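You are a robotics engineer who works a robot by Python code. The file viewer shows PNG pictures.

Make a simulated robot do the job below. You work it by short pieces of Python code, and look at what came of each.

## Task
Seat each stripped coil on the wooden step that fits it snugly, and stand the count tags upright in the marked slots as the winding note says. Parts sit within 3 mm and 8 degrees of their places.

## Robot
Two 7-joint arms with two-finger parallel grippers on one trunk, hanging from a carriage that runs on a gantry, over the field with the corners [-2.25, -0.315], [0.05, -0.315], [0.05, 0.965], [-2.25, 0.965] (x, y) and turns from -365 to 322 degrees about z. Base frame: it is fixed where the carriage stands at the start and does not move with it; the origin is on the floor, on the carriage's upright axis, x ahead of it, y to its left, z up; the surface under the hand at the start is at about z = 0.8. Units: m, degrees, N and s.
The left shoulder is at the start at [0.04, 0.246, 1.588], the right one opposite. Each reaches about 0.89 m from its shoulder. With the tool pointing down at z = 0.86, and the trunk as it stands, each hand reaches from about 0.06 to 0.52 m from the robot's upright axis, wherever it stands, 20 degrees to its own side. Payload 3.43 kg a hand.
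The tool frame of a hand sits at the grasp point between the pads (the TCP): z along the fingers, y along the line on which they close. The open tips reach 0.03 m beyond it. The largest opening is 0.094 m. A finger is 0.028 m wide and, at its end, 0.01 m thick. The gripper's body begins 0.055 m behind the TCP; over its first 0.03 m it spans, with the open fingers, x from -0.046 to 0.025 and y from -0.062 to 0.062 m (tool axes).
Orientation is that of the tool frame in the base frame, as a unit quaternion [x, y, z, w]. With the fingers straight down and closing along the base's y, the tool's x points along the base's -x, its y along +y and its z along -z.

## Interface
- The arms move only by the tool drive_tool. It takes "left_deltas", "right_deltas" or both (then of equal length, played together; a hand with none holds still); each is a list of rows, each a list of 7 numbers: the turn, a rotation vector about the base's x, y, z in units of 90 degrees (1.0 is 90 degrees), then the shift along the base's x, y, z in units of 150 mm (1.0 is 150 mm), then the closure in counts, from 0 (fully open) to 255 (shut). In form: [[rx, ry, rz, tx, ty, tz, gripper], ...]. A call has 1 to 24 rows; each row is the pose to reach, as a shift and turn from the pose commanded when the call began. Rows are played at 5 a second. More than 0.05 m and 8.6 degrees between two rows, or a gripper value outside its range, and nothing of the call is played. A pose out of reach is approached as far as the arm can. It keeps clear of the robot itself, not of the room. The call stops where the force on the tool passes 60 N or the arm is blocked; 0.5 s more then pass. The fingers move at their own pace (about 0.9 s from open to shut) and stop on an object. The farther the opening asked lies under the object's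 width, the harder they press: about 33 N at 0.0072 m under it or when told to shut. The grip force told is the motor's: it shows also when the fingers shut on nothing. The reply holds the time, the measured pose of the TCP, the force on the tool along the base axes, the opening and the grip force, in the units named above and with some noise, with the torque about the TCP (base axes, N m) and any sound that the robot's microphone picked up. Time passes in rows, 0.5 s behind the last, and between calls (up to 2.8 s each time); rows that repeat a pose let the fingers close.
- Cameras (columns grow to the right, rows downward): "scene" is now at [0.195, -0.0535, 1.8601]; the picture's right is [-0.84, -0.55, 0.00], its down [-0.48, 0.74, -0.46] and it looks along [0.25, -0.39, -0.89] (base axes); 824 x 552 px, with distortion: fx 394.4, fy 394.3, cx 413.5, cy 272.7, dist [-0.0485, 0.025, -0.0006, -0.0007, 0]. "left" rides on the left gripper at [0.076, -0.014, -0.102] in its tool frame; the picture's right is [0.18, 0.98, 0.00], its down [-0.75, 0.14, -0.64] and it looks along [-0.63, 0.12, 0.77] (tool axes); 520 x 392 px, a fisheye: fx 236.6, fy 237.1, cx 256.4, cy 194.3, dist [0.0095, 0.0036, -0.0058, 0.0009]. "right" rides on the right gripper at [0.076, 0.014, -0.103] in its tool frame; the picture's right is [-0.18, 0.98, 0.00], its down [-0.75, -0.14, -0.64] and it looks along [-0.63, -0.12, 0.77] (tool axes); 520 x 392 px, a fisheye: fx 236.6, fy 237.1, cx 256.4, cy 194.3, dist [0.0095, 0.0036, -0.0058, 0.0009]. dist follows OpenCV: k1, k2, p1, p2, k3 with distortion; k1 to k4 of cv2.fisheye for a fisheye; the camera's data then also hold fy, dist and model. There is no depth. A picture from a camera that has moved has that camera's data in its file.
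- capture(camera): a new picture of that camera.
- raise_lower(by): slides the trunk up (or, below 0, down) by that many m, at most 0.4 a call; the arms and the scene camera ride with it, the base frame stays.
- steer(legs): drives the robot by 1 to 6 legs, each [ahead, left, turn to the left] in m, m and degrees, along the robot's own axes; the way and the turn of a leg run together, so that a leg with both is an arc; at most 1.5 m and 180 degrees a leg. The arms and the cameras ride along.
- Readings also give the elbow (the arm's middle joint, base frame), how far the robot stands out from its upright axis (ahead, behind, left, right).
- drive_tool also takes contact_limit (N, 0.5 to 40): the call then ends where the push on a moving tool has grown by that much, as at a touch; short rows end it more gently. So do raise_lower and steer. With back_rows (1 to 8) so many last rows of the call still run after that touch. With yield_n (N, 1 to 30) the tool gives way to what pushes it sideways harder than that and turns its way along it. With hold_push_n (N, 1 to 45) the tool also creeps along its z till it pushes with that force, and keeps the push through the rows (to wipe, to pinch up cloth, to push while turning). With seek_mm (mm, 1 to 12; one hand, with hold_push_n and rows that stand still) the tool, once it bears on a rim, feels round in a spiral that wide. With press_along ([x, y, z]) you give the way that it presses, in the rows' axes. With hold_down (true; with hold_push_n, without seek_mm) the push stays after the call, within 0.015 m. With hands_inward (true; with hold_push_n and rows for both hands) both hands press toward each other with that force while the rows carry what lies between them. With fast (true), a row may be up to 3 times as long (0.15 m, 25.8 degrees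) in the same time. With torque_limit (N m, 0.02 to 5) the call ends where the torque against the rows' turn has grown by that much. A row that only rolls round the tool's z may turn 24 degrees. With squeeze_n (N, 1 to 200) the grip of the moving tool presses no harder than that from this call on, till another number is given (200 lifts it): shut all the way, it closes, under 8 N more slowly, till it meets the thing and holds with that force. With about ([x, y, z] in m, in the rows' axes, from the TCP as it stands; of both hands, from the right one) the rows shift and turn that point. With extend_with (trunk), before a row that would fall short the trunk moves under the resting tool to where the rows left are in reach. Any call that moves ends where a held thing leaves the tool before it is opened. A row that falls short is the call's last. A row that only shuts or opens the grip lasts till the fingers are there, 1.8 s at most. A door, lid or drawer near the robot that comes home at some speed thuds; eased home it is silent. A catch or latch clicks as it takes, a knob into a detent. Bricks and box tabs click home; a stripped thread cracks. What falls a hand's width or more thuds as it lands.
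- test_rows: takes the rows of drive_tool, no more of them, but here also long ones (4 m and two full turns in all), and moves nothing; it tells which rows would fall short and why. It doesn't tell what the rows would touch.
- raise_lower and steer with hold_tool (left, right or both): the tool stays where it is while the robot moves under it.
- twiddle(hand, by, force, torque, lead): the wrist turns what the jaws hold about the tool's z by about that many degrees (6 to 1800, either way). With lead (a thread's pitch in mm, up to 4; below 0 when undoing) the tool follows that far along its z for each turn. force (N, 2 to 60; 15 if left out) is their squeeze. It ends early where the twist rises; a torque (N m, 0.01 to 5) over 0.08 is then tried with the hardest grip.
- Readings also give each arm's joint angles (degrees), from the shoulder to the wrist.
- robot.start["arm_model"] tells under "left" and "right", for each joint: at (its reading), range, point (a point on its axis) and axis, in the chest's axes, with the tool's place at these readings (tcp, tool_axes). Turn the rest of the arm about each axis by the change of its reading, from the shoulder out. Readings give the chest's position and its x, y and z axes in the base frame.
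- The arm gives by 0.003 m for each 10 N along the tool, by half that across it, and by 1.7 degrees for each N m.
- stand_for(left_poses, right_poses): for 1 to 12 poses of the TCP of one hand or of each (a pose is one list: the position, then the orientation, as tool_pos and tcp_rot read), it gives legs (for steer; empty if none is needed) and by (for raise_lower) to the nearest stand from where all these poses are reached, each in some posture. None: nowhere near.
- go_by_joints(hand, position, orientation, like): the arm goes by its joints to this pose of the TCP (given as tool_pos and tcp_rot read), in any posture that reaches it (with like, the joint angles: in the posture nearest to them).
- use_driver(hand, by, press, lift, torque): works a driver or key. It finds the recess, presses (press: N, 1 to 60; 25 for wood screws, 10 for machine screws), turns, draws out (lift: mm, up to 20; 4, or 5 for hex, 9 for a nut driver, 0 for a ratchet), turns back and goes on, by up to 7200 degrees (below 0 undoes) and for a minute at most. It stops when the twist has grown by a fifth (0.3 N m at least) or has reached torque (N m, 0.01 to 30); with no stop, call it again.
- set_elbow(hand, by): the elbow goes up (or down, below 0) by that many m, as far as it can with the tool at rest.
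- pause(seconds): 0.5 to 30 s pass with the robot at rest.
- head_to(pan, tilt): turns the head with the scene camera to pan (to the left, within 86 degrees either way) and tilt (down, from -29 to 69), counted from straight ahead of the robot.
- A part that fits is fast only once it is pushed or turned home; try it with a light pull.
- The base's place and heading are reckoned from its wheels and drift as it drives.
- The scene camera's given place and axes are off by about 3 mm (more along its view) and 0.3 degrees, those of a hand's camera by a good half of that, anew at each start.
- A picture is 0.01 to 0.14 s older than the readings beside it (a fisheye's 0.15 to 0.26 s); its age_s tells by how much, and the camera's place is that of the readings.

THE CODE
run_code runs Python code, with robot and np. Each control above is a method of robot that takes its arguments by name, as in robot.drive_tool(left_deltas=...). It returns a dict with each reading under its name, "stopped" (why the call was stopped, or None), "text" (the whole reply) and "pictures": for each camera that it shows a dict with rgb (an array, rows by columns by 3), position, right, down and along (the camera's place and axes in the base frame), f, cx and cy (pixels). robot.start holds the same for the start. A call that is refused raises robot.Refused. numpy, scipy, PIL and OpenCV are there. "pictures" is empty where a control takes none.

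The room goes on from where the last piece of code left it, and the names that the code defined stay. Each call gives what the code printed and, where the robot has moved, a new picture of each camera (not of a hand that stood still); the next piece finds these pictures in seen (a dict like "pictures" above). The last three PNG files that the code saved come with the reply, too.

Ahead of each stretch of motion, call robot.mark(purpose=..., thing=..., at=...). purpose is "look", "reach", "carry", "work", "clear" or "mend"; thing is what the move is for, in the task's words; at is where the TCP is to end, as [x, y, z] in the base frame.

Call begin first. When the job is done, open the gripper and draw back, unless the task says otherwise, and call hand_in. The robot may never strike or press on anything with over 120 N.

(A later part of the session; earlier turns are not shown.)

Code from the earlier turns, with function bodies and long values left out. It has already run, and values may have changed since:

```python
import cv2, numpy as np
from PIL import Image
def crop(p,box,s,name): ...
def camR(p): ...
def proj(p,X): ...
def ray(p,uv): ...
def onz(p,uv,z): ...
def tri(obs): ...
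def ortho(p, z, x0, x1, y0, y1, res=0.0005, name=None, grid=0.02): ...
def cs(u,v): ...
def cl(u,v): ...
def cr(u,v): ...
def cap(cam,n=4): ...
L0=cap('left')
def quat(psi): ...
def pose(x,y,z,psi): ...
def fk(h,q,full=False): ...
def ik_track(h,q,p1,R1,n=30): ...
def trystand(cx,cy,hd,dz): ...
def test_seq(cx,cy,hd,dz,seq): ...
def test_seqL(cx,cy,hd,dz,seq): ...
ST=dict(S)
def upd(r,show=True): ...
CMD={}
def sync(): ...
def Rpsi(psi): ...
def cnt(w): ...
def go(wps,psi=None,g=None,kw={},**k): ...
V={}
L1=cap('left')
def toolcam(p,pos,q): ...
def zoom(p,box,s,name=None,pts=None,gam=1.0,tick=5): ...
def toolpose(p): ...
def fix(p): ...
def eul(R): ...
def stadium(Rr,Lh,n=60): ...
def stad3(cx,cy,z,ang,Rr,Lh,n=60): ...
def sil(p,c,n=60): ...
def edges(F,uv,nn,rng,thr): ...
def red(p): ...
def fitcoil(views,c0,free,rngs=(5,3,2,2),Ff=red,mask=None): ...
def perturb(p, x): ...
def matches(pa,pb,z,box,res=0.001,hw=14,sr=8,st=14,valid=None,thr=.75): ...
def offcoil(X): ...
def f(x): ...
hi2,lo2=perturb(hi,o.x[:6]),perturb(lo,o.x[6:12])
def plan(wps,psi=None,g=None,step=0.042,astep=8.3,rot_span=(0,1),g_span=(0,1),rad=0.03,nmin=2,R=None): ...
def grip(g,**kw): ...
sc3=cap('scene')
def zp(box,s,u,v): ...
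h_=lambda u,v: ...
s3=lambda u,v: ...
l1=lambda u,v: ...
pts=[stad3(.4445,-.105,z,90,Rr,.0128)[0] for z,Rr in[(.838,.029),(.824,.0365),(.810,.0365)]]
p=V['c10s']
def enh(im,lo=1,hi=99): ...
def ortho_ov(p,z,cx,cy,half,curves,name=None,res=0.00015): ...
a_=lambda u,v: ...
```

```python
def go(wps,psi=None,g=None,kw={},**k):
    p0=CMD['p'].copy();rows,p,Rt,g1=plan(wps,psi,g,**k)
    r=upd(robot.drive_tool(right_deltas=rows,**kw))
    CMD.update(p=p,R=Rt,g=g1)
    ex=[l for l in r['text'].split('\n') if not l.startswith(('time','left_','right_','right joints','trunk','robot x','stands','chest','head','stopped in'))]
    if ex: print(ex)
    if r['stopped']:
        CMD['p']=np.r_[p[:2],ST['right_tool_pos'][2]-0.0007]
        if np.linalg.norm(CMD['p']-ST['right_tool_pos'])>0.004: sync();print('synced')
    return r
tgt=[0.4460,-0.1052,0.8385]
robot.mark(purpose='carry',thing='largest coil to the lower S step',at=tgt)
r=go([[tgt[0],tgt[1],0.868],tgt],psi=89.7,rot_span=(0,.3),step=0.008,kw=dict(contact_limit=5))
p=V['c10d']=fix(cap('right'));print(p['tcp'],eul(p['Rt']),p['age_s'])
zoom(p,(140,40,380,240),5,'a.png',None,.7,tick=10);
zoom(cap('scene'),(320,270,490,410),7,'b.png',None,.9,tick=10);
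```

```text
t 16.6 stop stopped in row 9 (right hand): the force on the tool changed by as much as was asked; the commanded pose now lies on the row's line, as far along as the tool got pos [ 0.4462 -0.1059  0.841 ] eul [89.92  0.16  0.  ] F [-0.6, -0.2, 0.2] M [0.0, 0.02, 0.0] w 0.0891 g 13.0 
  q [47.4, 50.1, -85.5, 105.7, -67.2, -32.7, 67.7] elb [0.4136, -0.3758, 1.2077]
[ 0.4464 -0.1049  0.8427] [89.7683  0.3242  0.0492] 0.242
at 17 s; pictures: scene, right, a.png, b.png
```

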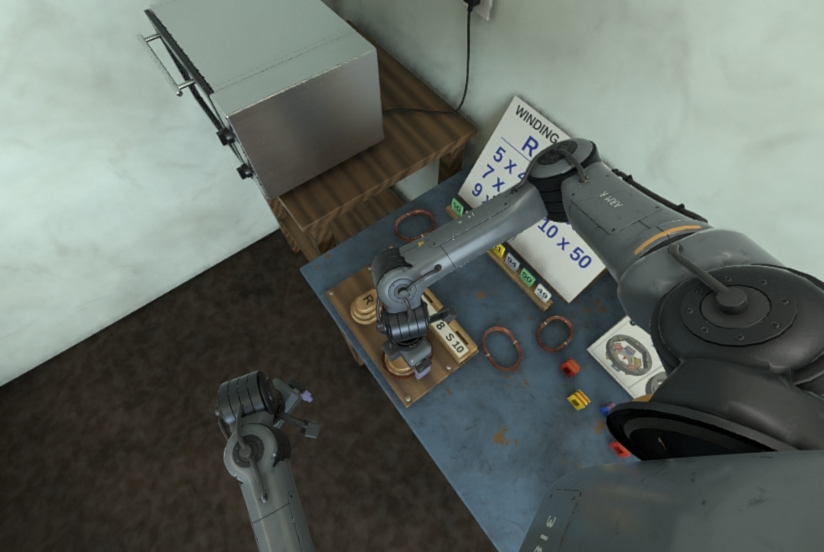

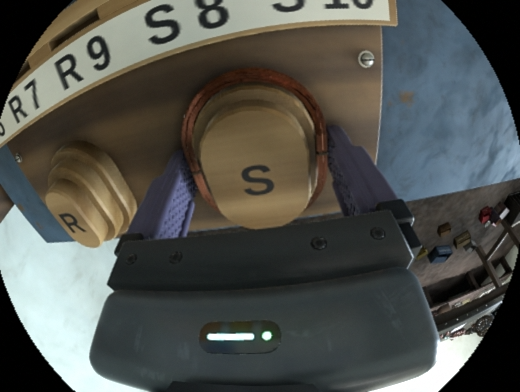

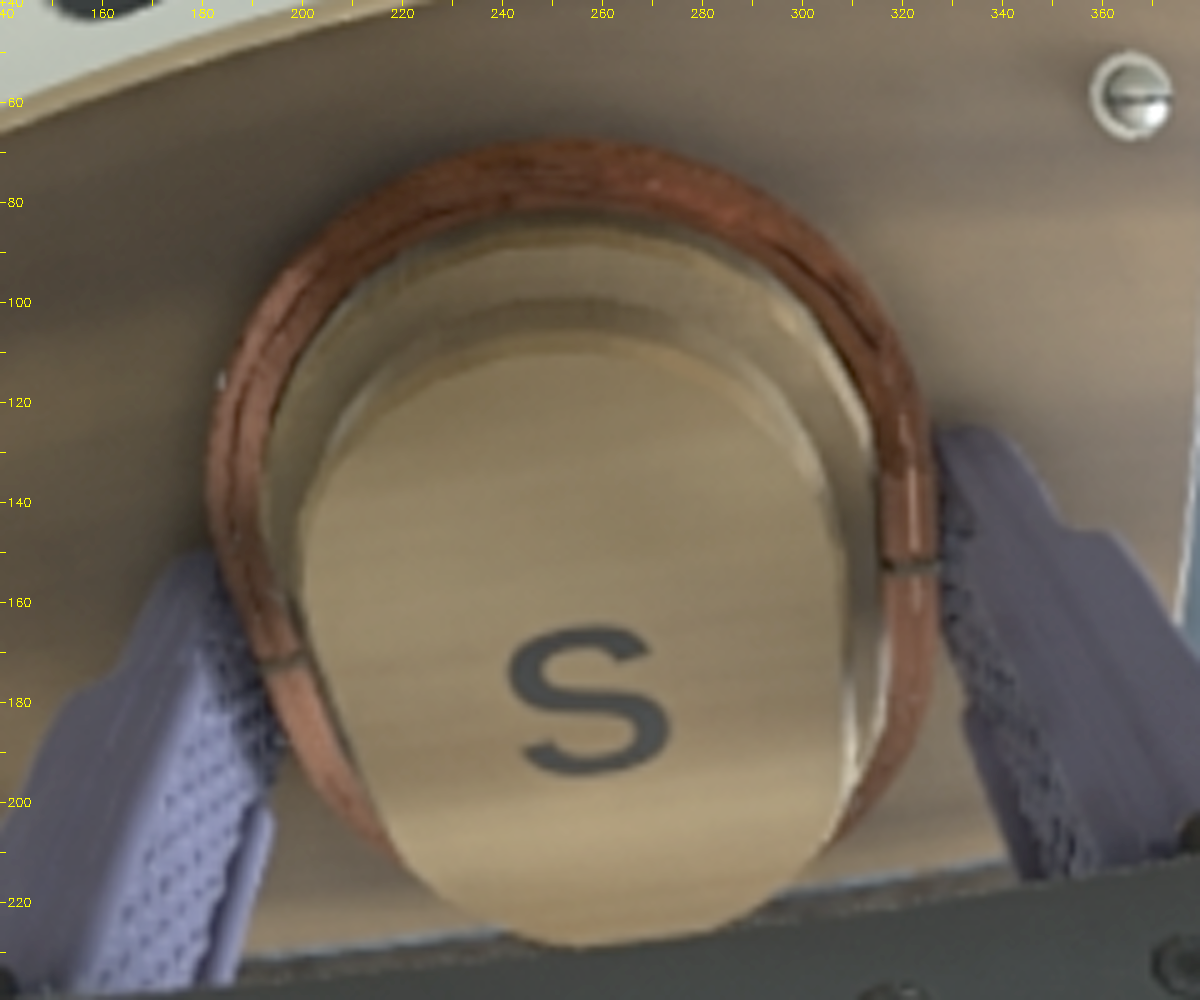

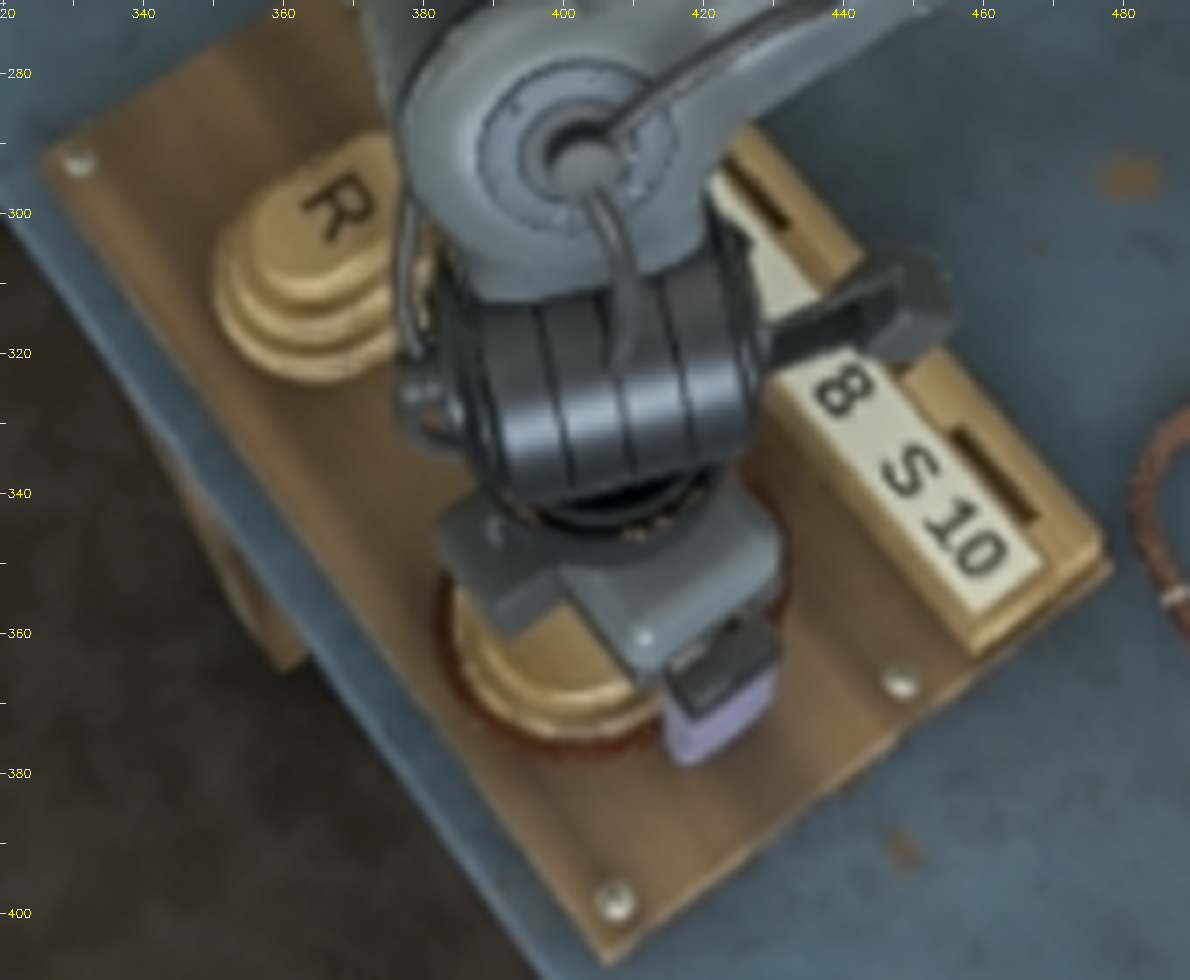

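```python
def test(wps,psi=None,**k):
    print(robot.test_rows(right_deltas=plan(wps,psi,**k)[0])['text'])
x,y,z=CMD['p']
wps=[[x,y,0.895],[0.331,-0.278,0.895],[0.331,-0.278,0.872]]
test(wps,168,rot_span=(.15,.95))
robot.mark(purpose='clear',thing='largest coil',at=[x,y,0.895])
grip(0)
robot.mark(purpose='reach',thing='coil for the upper S step',at=[0.331,-0.278,0.83])
r=go(wps,psi=168,rot_span=(.15,.95),g=cnt(0.085),g_span=(.3,.6))
p=V['c8h']=fix(cap('right'));print(p['tcp'],eul(p['Rt']),p['age_s'])
c,*a=fitcoil([p],[.337,-.278,.803,168,.0338,.0128,.004,.0065],[0,1,3,4,5,6],rngs=(7,4,2,2));print(c,a,c[:3]-p['tcp'])
zoom(p,(140,30,380,230),5,'a.png',sil(p,c)[0],.7,tick=10);
ortho(p,0.808,0.26,0.50,-0.36,-0.04,res=0.0003,name='b.png');
zoom(cap('scene'),(320,270,490,410),7,'c.png',None,.9,tick=10);
```

```text
every row is in reach
t 17.2 stop None pos [ 0.4462 -0.106   0.841 ] eul [89.92  0.   -0.  ] F [0.8, 0.6, -0.1] M [-0.01, 0.03, -0.03] w 0.0938 g 0.0 
  q [47.4, 50.1, -85.6, 105.7, -67.2, -32.7, 67.7] elb [0.4136, -0.3758, 1.2077]
t 20.5 stop None pos [ 0.3302 -0.278   0.8748] eul [167.94   0.04  -0.34] F [-0.9, -0.2, -0.3] M [-0.01, 0.03, 0.03] w 0.085 g 0.0 
  q [35.9, 84.7, -93.4, 129.1, -42.1, -36.0, -30.0] elb [0.3131, -0.5129, 1.3188]
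[ 0.3322 -0.2784  0.8732] [168.0652   0.2441  -0.3625] 0.227
[  0.3363  -0.2777   0.803  167.4994   0.0338   0.0127   0.0038   0.0065] [118, 0.35] [ 0.0041  0.0007 -0.0702]
at 21 s; pictures: scene, right, a.png, b.png, c.png
```

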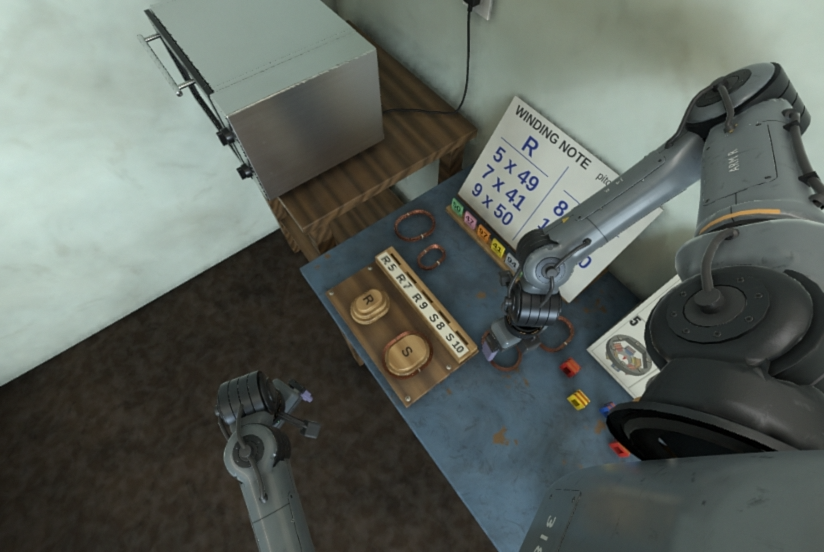

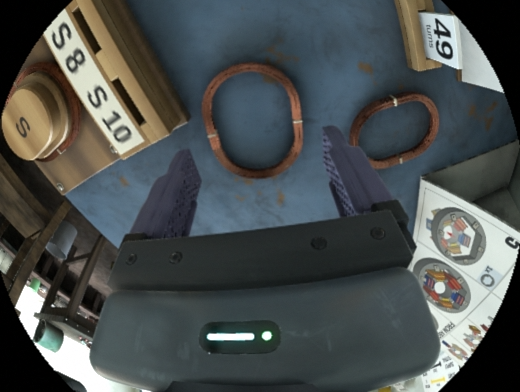

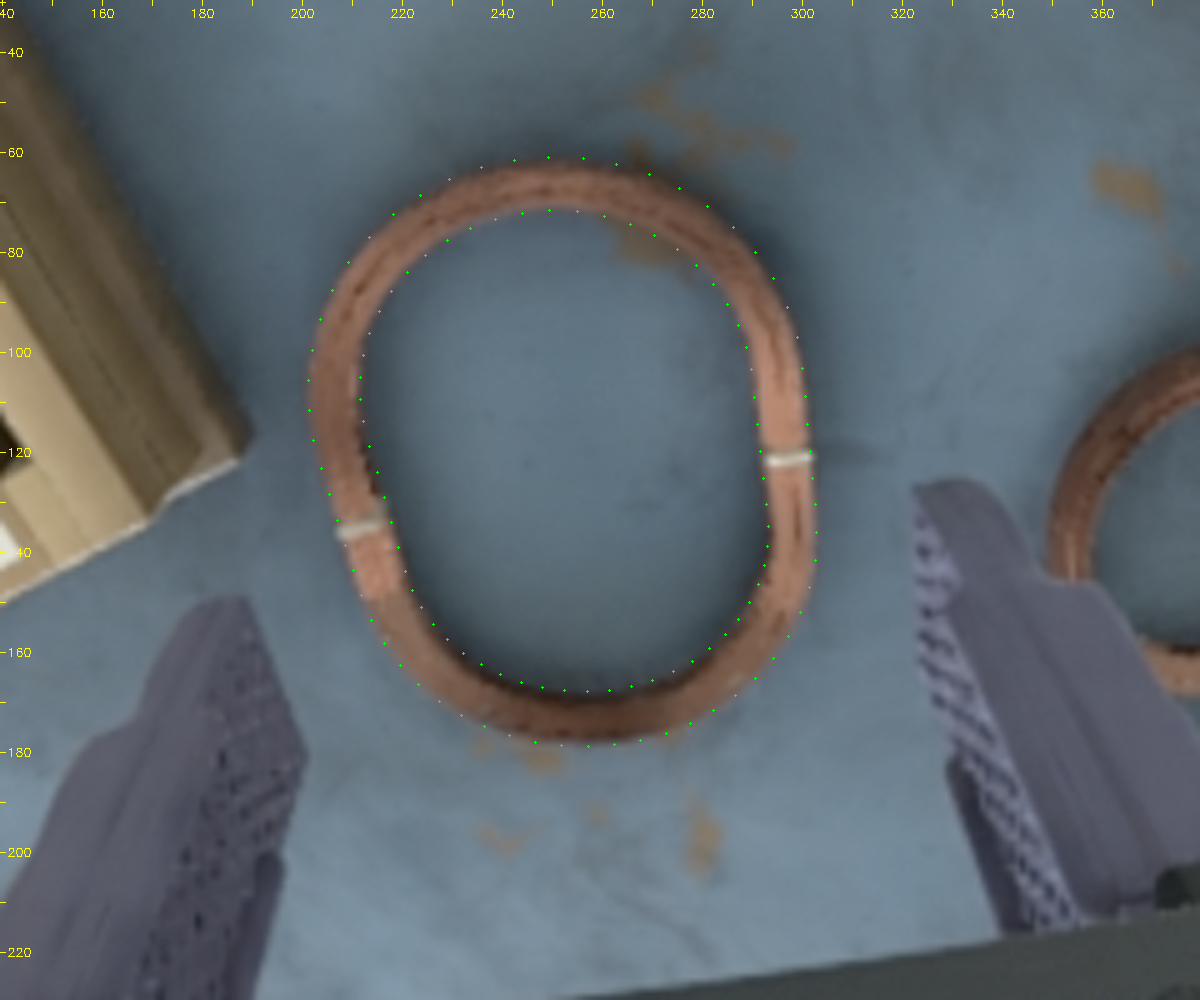

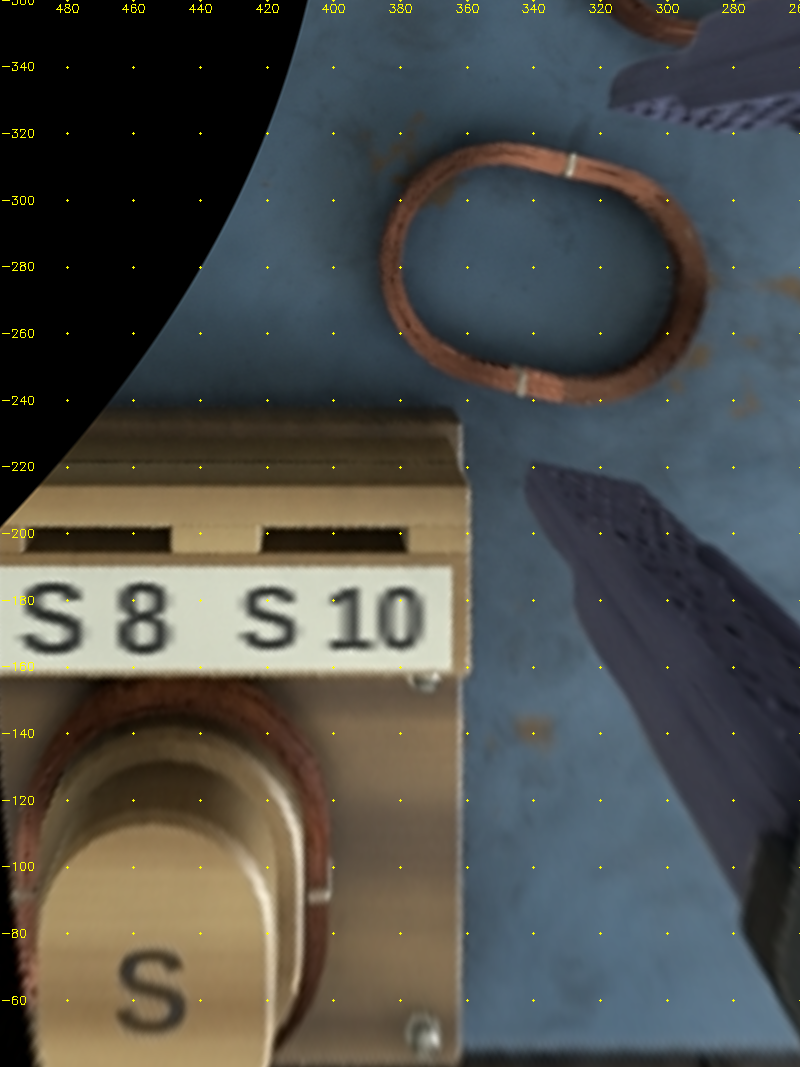

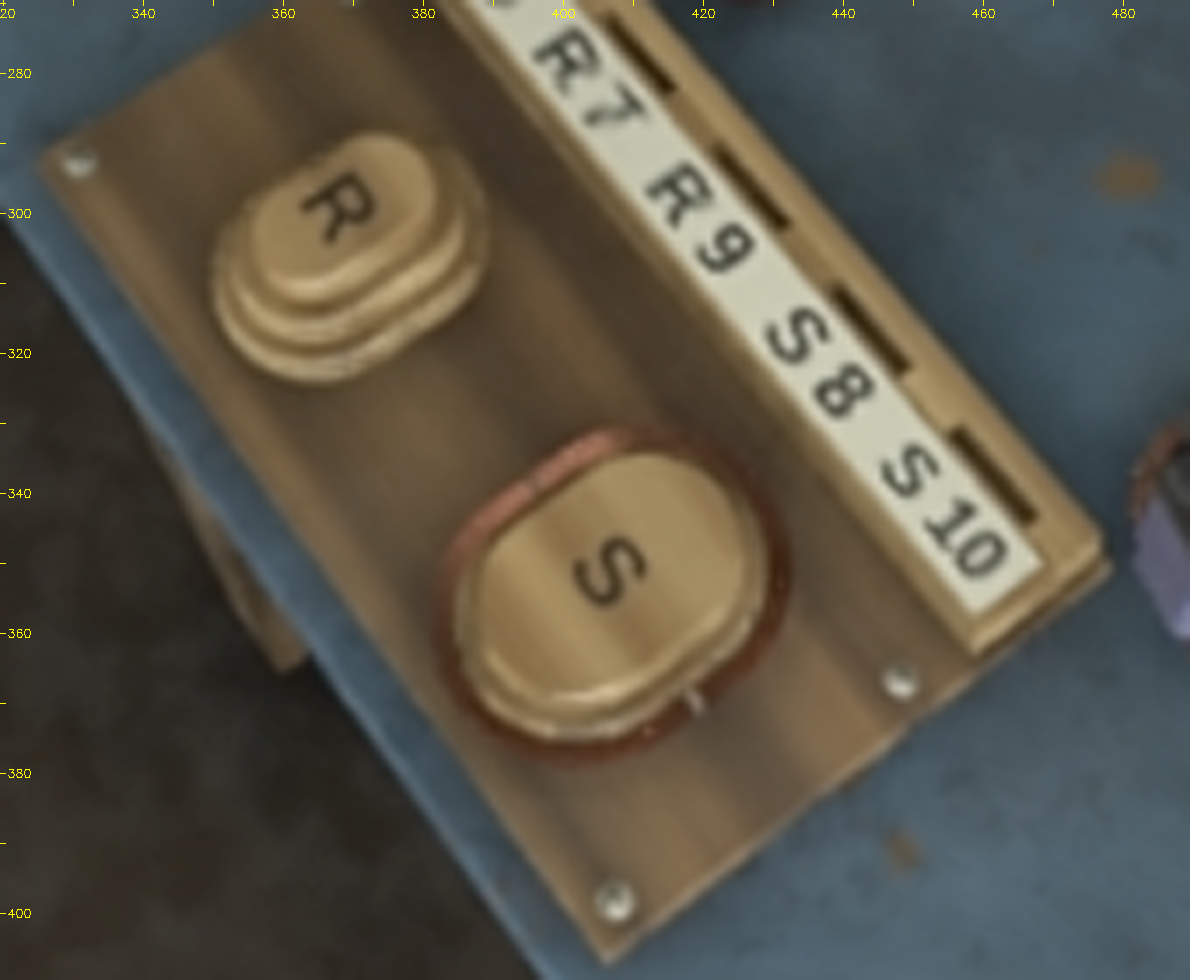

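```python
def relax(p,k=0.5):
    m=(p['tcp']+np.array(ST['right_tool_pos']))/2;CMD['p']=CMD['p']+k*(m-CMD['p'])
relax(V['c8h'],0.7)
tgt=np.r_[CMD['p'][:2]+[0.0002,0.0014],0.8298]
robot.mark(purpose='reach',thing='coil for the upper S step',at=list(tgt))
r=go([[tgt[0],tgt[1],0.862],tgt],psi=167.5,rot_span=(0,.3),step=0.015,kw=dict(contact_limit=5))
if ST['right_tool_pos'][2]<0.833:
    grip(255,squeeze_n=15)
p=V['c8c']=fix(cap('right'));print(p['tcp'],eul(p['Rt']),p['age_s'])
c,*a=fitcoil([p],[.336,-.278,.803,168,.0336,.0128,.004,.0065],[0,1,2,3,6],rngs=(7,4,2,2));print(c,a,p['Rt'].T@(c[:3]-p['tcp']))
zoom(p,(140,30,380,230),5,'a.png',sil(p,c)[0],.7,tick=10);
```

```text
t 22.8 stop None pos [ 0.331  -0.2764  0.829 ] eul [167.48   0.15  -0.33] F [0.2, -0.9, 0.4] M [-0.02, 0.01, -0.01] w 0.085 g 0.0 
  q [32.6, 79.3, -95.0, 121.7, -35.7, -36.3, -33.7] elb [0.3202, -0.5029, 1.2912]
t 24.1 stop None pos [ 0.3309 -0.2766  0.829 ] eul [167.48   0.25  -0.2 ] F [-0.1, -1.3, -0.9] M [0.0, 0.0, 0.03] w 0.075 g 12.9 
  q [32.6, 79.4, -95.0, 121.7, -35.5, -36.3, -33.8] elb [0.3202, -0.5029, 1.2912]
[ 0.3307 -0.2776  0.831 ] [167.4637   0.1709  -0.3249] 0.219
[  0.3347  -0.2786   0.805  166.7198   0.0336   0.0128   0.0036   0.0065] [118, 0.51] [ 0.0042 -0.0001  0.026 ]
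at 24 s; pictures: scene, right, a.png
```

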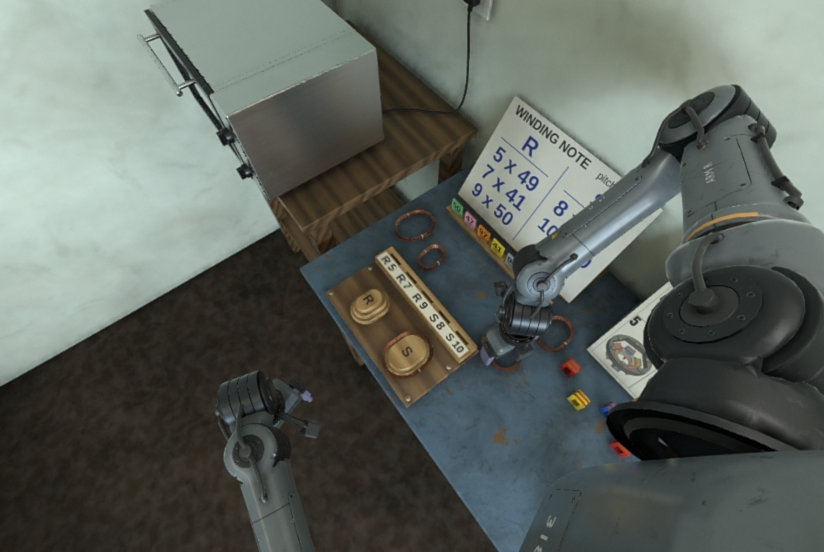

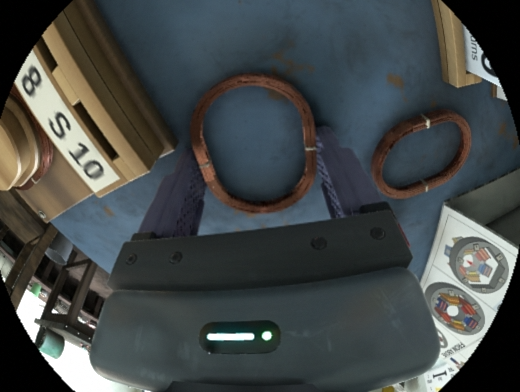

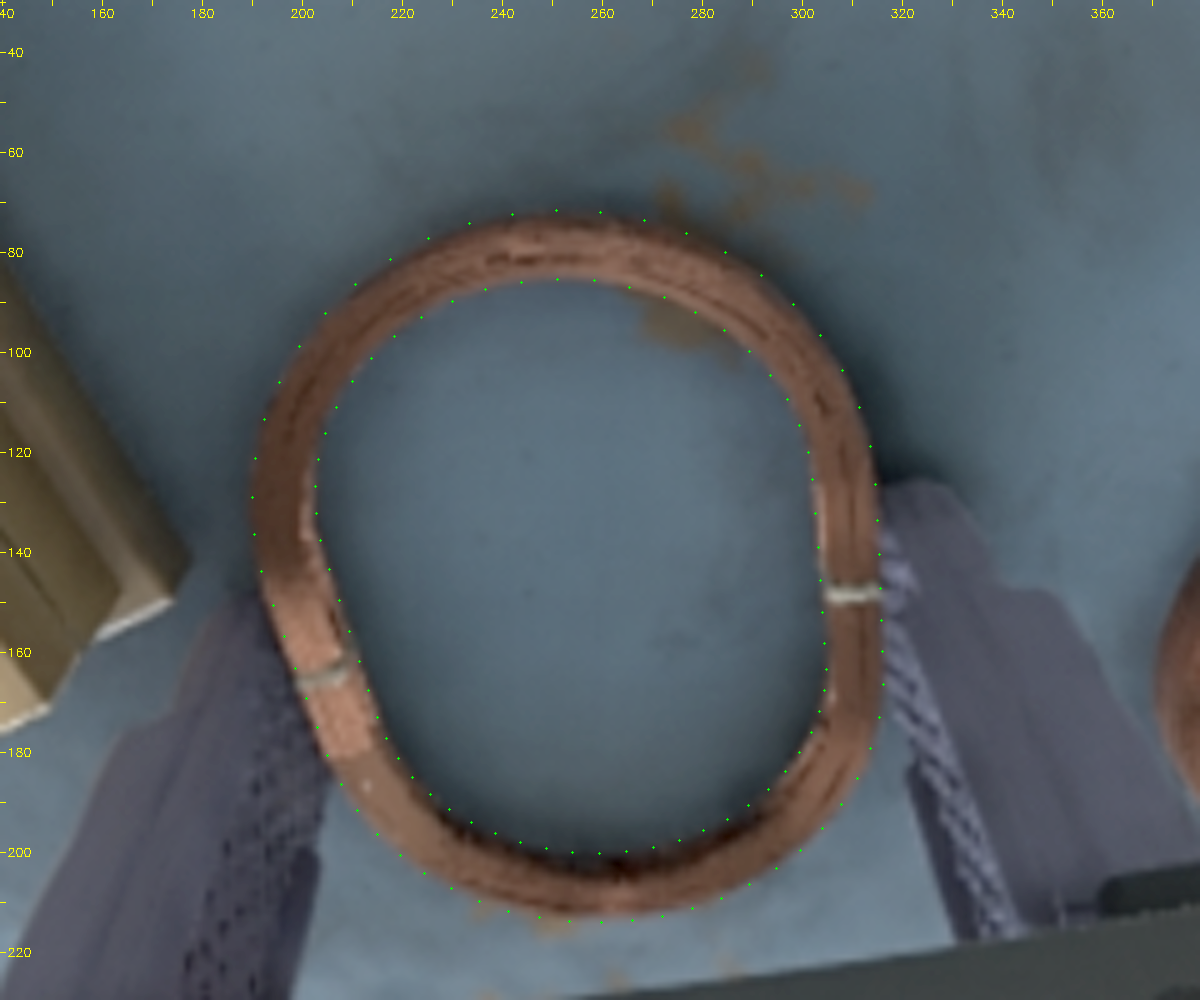

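```python
x,y,z=CMD['p']
robot.mark(purpose='carry',thing='coil to the upper S step',at=[0.4463,-0.0998,0.856])
r=go([[x,y,0.90],[0.4463,-0.0998,0.90],[0.4463,-0.0998,0.877]],psi=90.2,rot_span=(.17,.92))
p=V['c8s']=fix(cap('right'));print(p['tcp'],eul(p['Rt']),p['age_s'])
def held(p,off,dang,Rr): 
    X=p['tcp']+p['Rt']@np.array(off);return [*X,eul(p['Rt'])[0]+dang,Rr,.0128,.0037,.0065]
c=held(p,[.0042,-.0001,.026],-.74,.0336);print(np.array(c))
zoom(p,(140,40,380,240),5,'a.png',sil(p,c)[0],.7,tick=10);
ortho_ov(p,0.836,0.446,-0.105,0.07,[stad3(c[0],c[1],.836,c[3],.029,.0128)[0]],'b.png');
```

```text
t 27.6 stop None pos [ 0.4449 -0.0994  0.8772] eul [90.65  0.32 -0.  ] F [-0.7, -0.4, 0.0] M [0.01, 0.0, 0.03] w 0.075 g 13.1 
  q [53.7, 50.9, -88.2, 110.9, -71.6, -30.0, 73.9] elb [0.4286, -0.3746, 1.2291]
[ 0.4471 -0.0986  0.8775] [90.5405  0.2399  0.0825] 0.239
[ 0.4472 -0.1028  0.8515 89.8005  0.0336  0.0128  0.0037  0.0065]
at 28 s; pictures: scene, right, a.png, b.png
```

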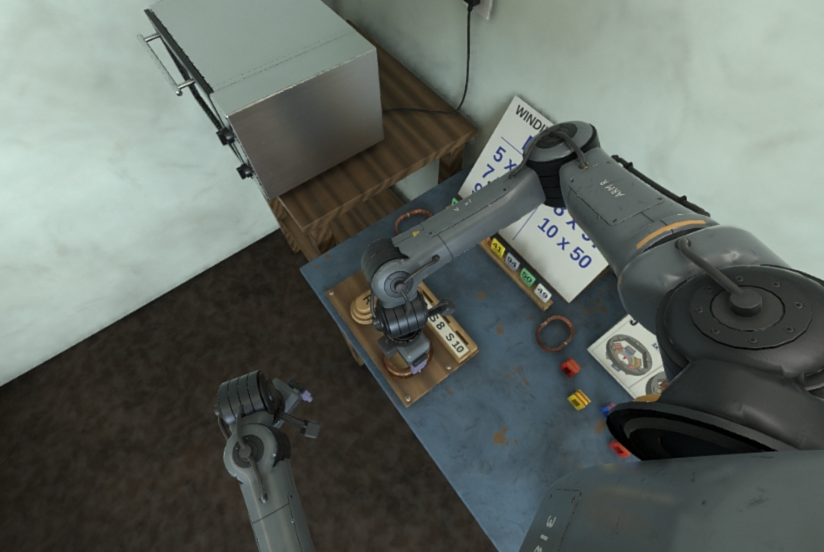

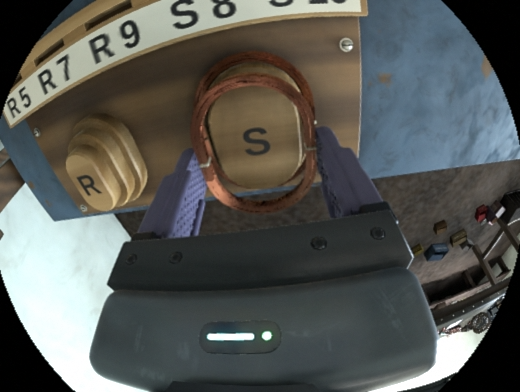

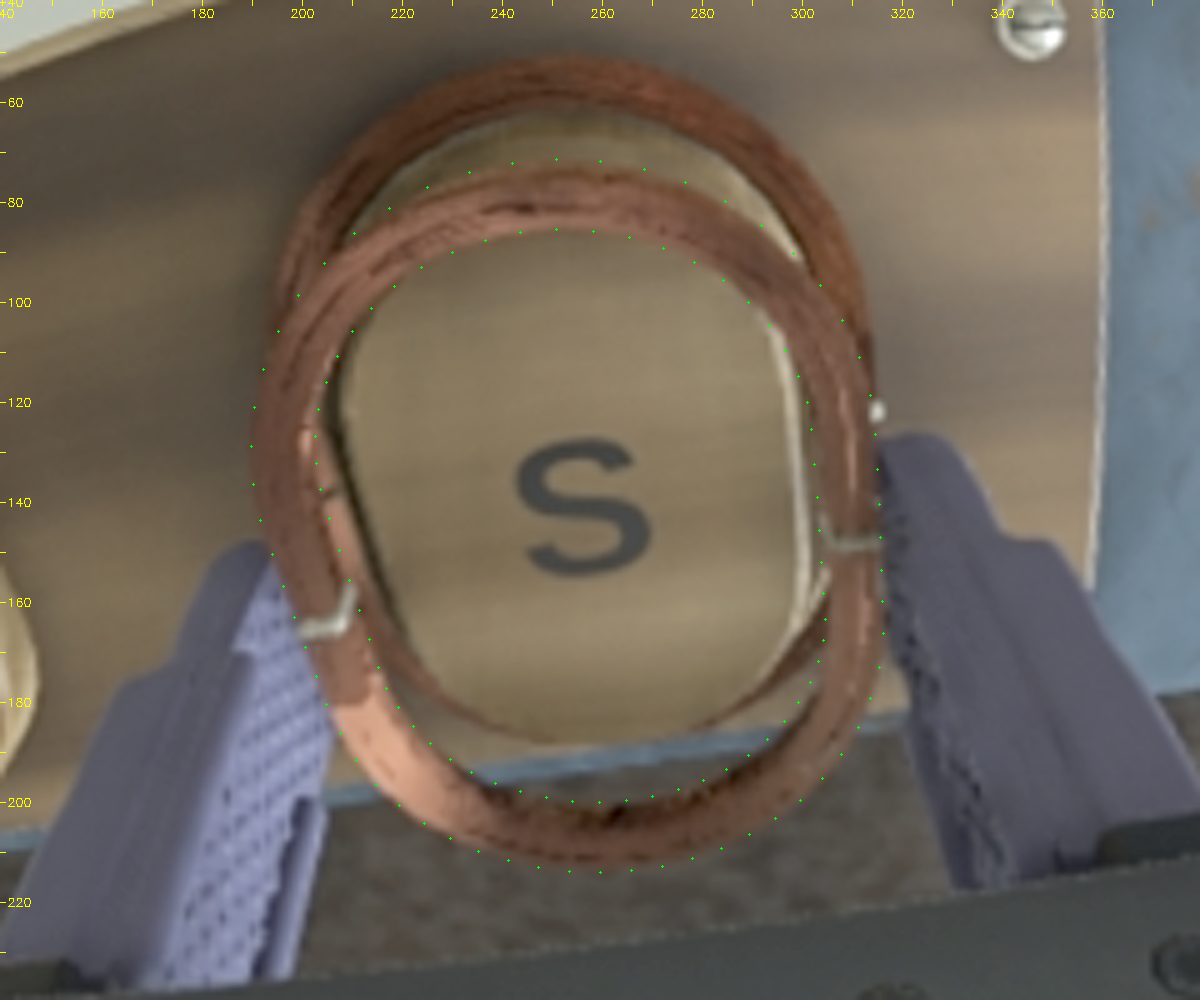

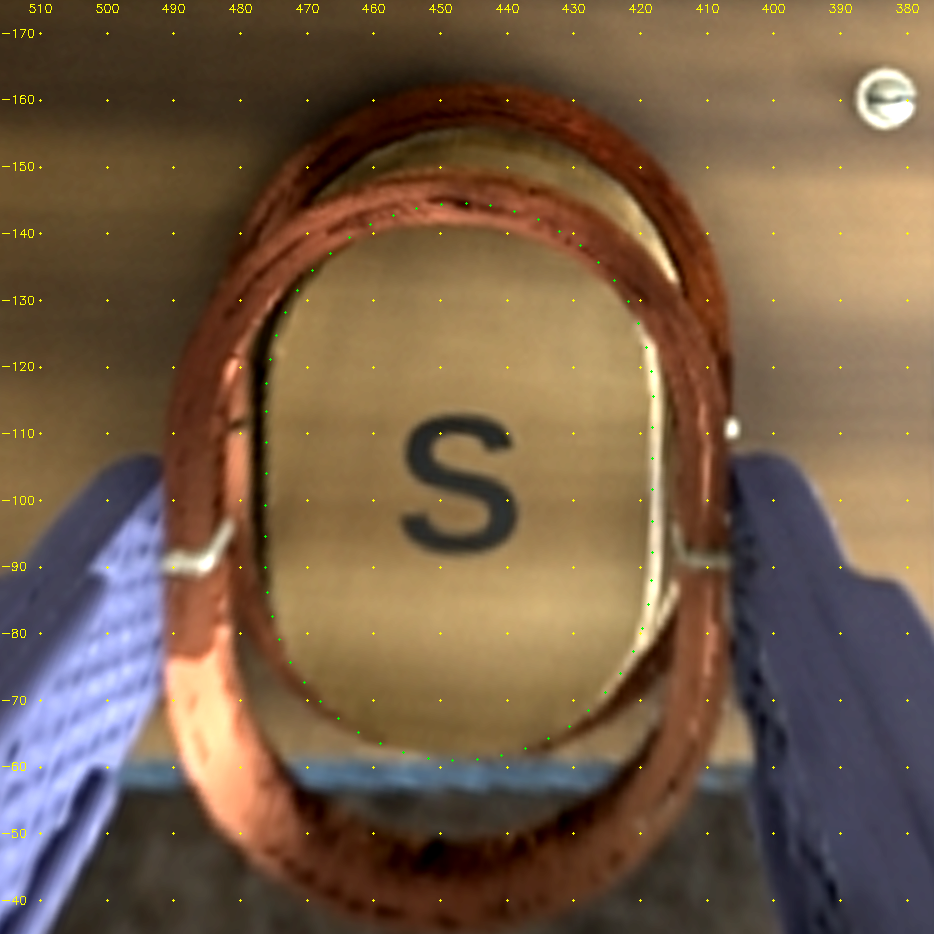

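```python
tgt=np.r_[CMD['p'][:2]+[-0.0004,-0.0002],0.852]
robot.mark(purpose='carry',thing='coil to the upper S step',at=list(tgt))
r=go([[tgt[0],tgt[1],0.872],tgt],step=0.008,kw=dict(contact_limit=5))
p=V['c8d']=fix(cap('right'));print(p['tcp'],eul(p['Rt']),p['age_s'])
c=held(p,[.0042,-.0001,.026],-.74,.0336)
zoom(p,(140,40,380,240),5,'a.png',sil(p,c)[0],.7,tick=10);
```

```text
t 29.4 stop stopped in row 6 (right hand): the force on the tool changed by as much as was asked; the commanded pose now lies on the row's line, as far along as the tool got pos [ 0.4441 -0.1001  0.8557] eul [90.65  0.32 -0.  ] F [-0.3, 0.7, 1.1] M [-0.03, 0.03, -0.01] w 0.075 g 12.5 
  q [51.7, 50.1, -88.9, 107.8, -68.3, -31.1, 70.6] elb [0.4258, -0.371, 1.2176]
[ 0.4448 -0.1003  0.8556] [90.5492  0.2259  0.1139] 0.24
at 29 s; pictures: scene, right, a.png
```

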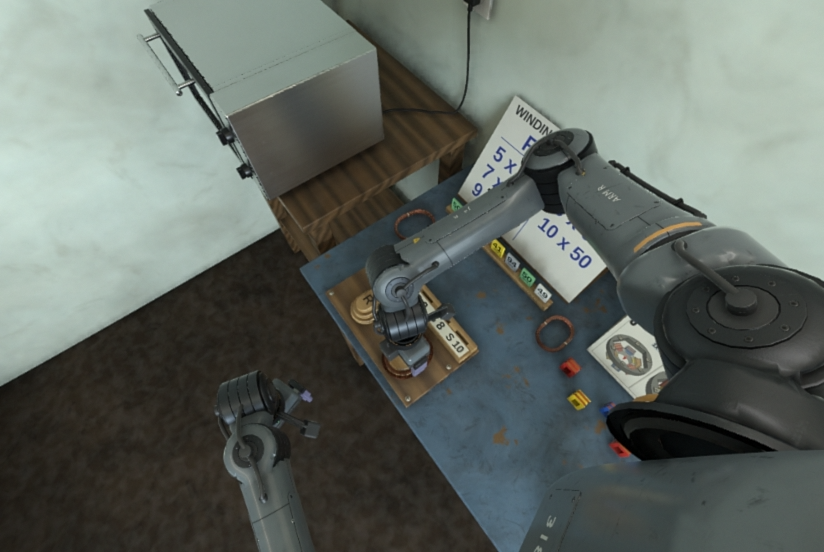

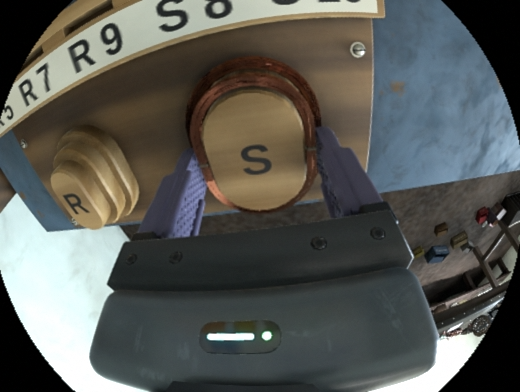

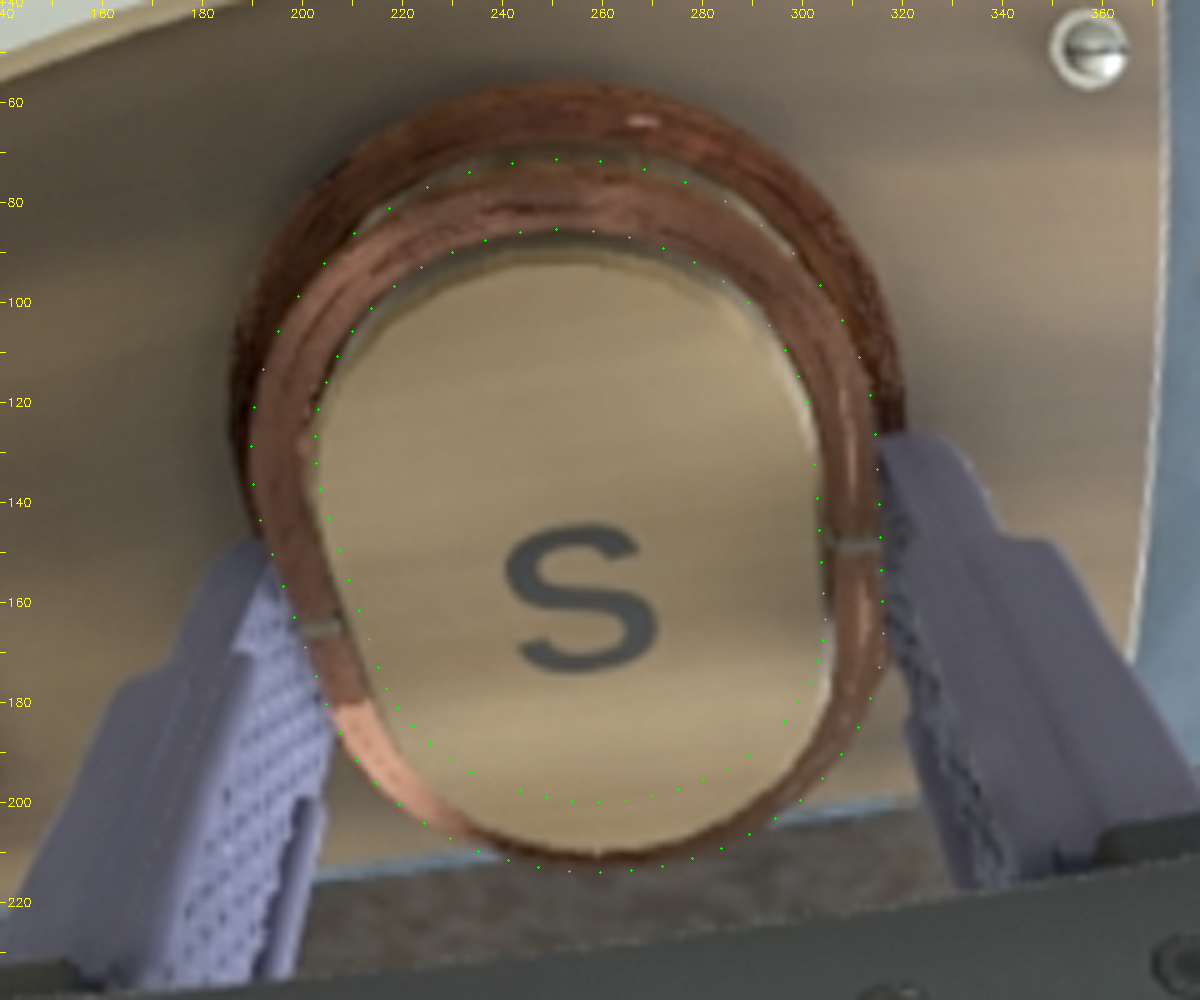

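```python
relax(V['c8d'],0.4)
x,y,z=CMD['p']
wps=[[x,y,0.905],[0.707,-0.3225,0.905],[0.707,-0.3225,0.865]]
test(wps,81)
robot.mark(purpose='clear',thing='coil on the upper S step',at=[x,y,0.905])
grip(cnt(0.086))
robot.mark(purpose='reach',thing='coil for the bottom R step',at=[0.707,-0.3225,0.83])
r=go(wps,psi=80.7,rot_span=(.15,.9),g=0,g_span=(.2,.5))
p=V['c9h']=fix(cap('right'));print(p['tcp'],eul(p['Rt']),p['age_s'])
c,*a=fitcoil([p],[.707,-.3225,.803,81,.0373,.0128,.004,.0065],[0,1,2,3,6],rngs=(7,4,2,2));print(c,a,c[:3]-p['tcp'])
zoom(p,(140,30,380,230),5,'a.png',sil(p,c)[0],.7,tick=10);
zoom(cap('scene'),(320,270,490,410),7,'c.png',None,.9,tick=10);
```

```text
every row is in reach
t 30.2 stop None pos [ 0.4441 -0.1001  0.8556] eul [90.32  0.16 -0.  ] F [-0.4, 0.4, 0.4] M [-0.03, -0.01, 0.01] w 0.0862 g 0.0 
  q [51.6, 50.1, -88.8, 107.8, -68.3, -31.1, 70.9] elb [0.4233, -0.3709, 1.2203]
t 33.2 stop None pos [ 0.7059 -0.322   0.8668] eul [80.76  0.15  0.17] F [-0.8, 0.5, 0.6] M [-0.03, 0.03, -0.01] w 0.0938 g 0.0 
  q [63.8, 48.8, -90.5, 44.5, -63.6, 2.4, 25.5] elb [0.4548, -0.3562, 1.256]
[ 0.7075 -0.3222  0.8652] [80.6955  0.2565  0.1376] 0.245
[ 0.7066 -0.3218  0.8019 81.4052  0.0373  0.0128  0.0041  0.0065] [120, 0.3] [-0.0009  0.0004 -0.0633]
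at 33 s; pictures: scene, right, a.png, c.png
```

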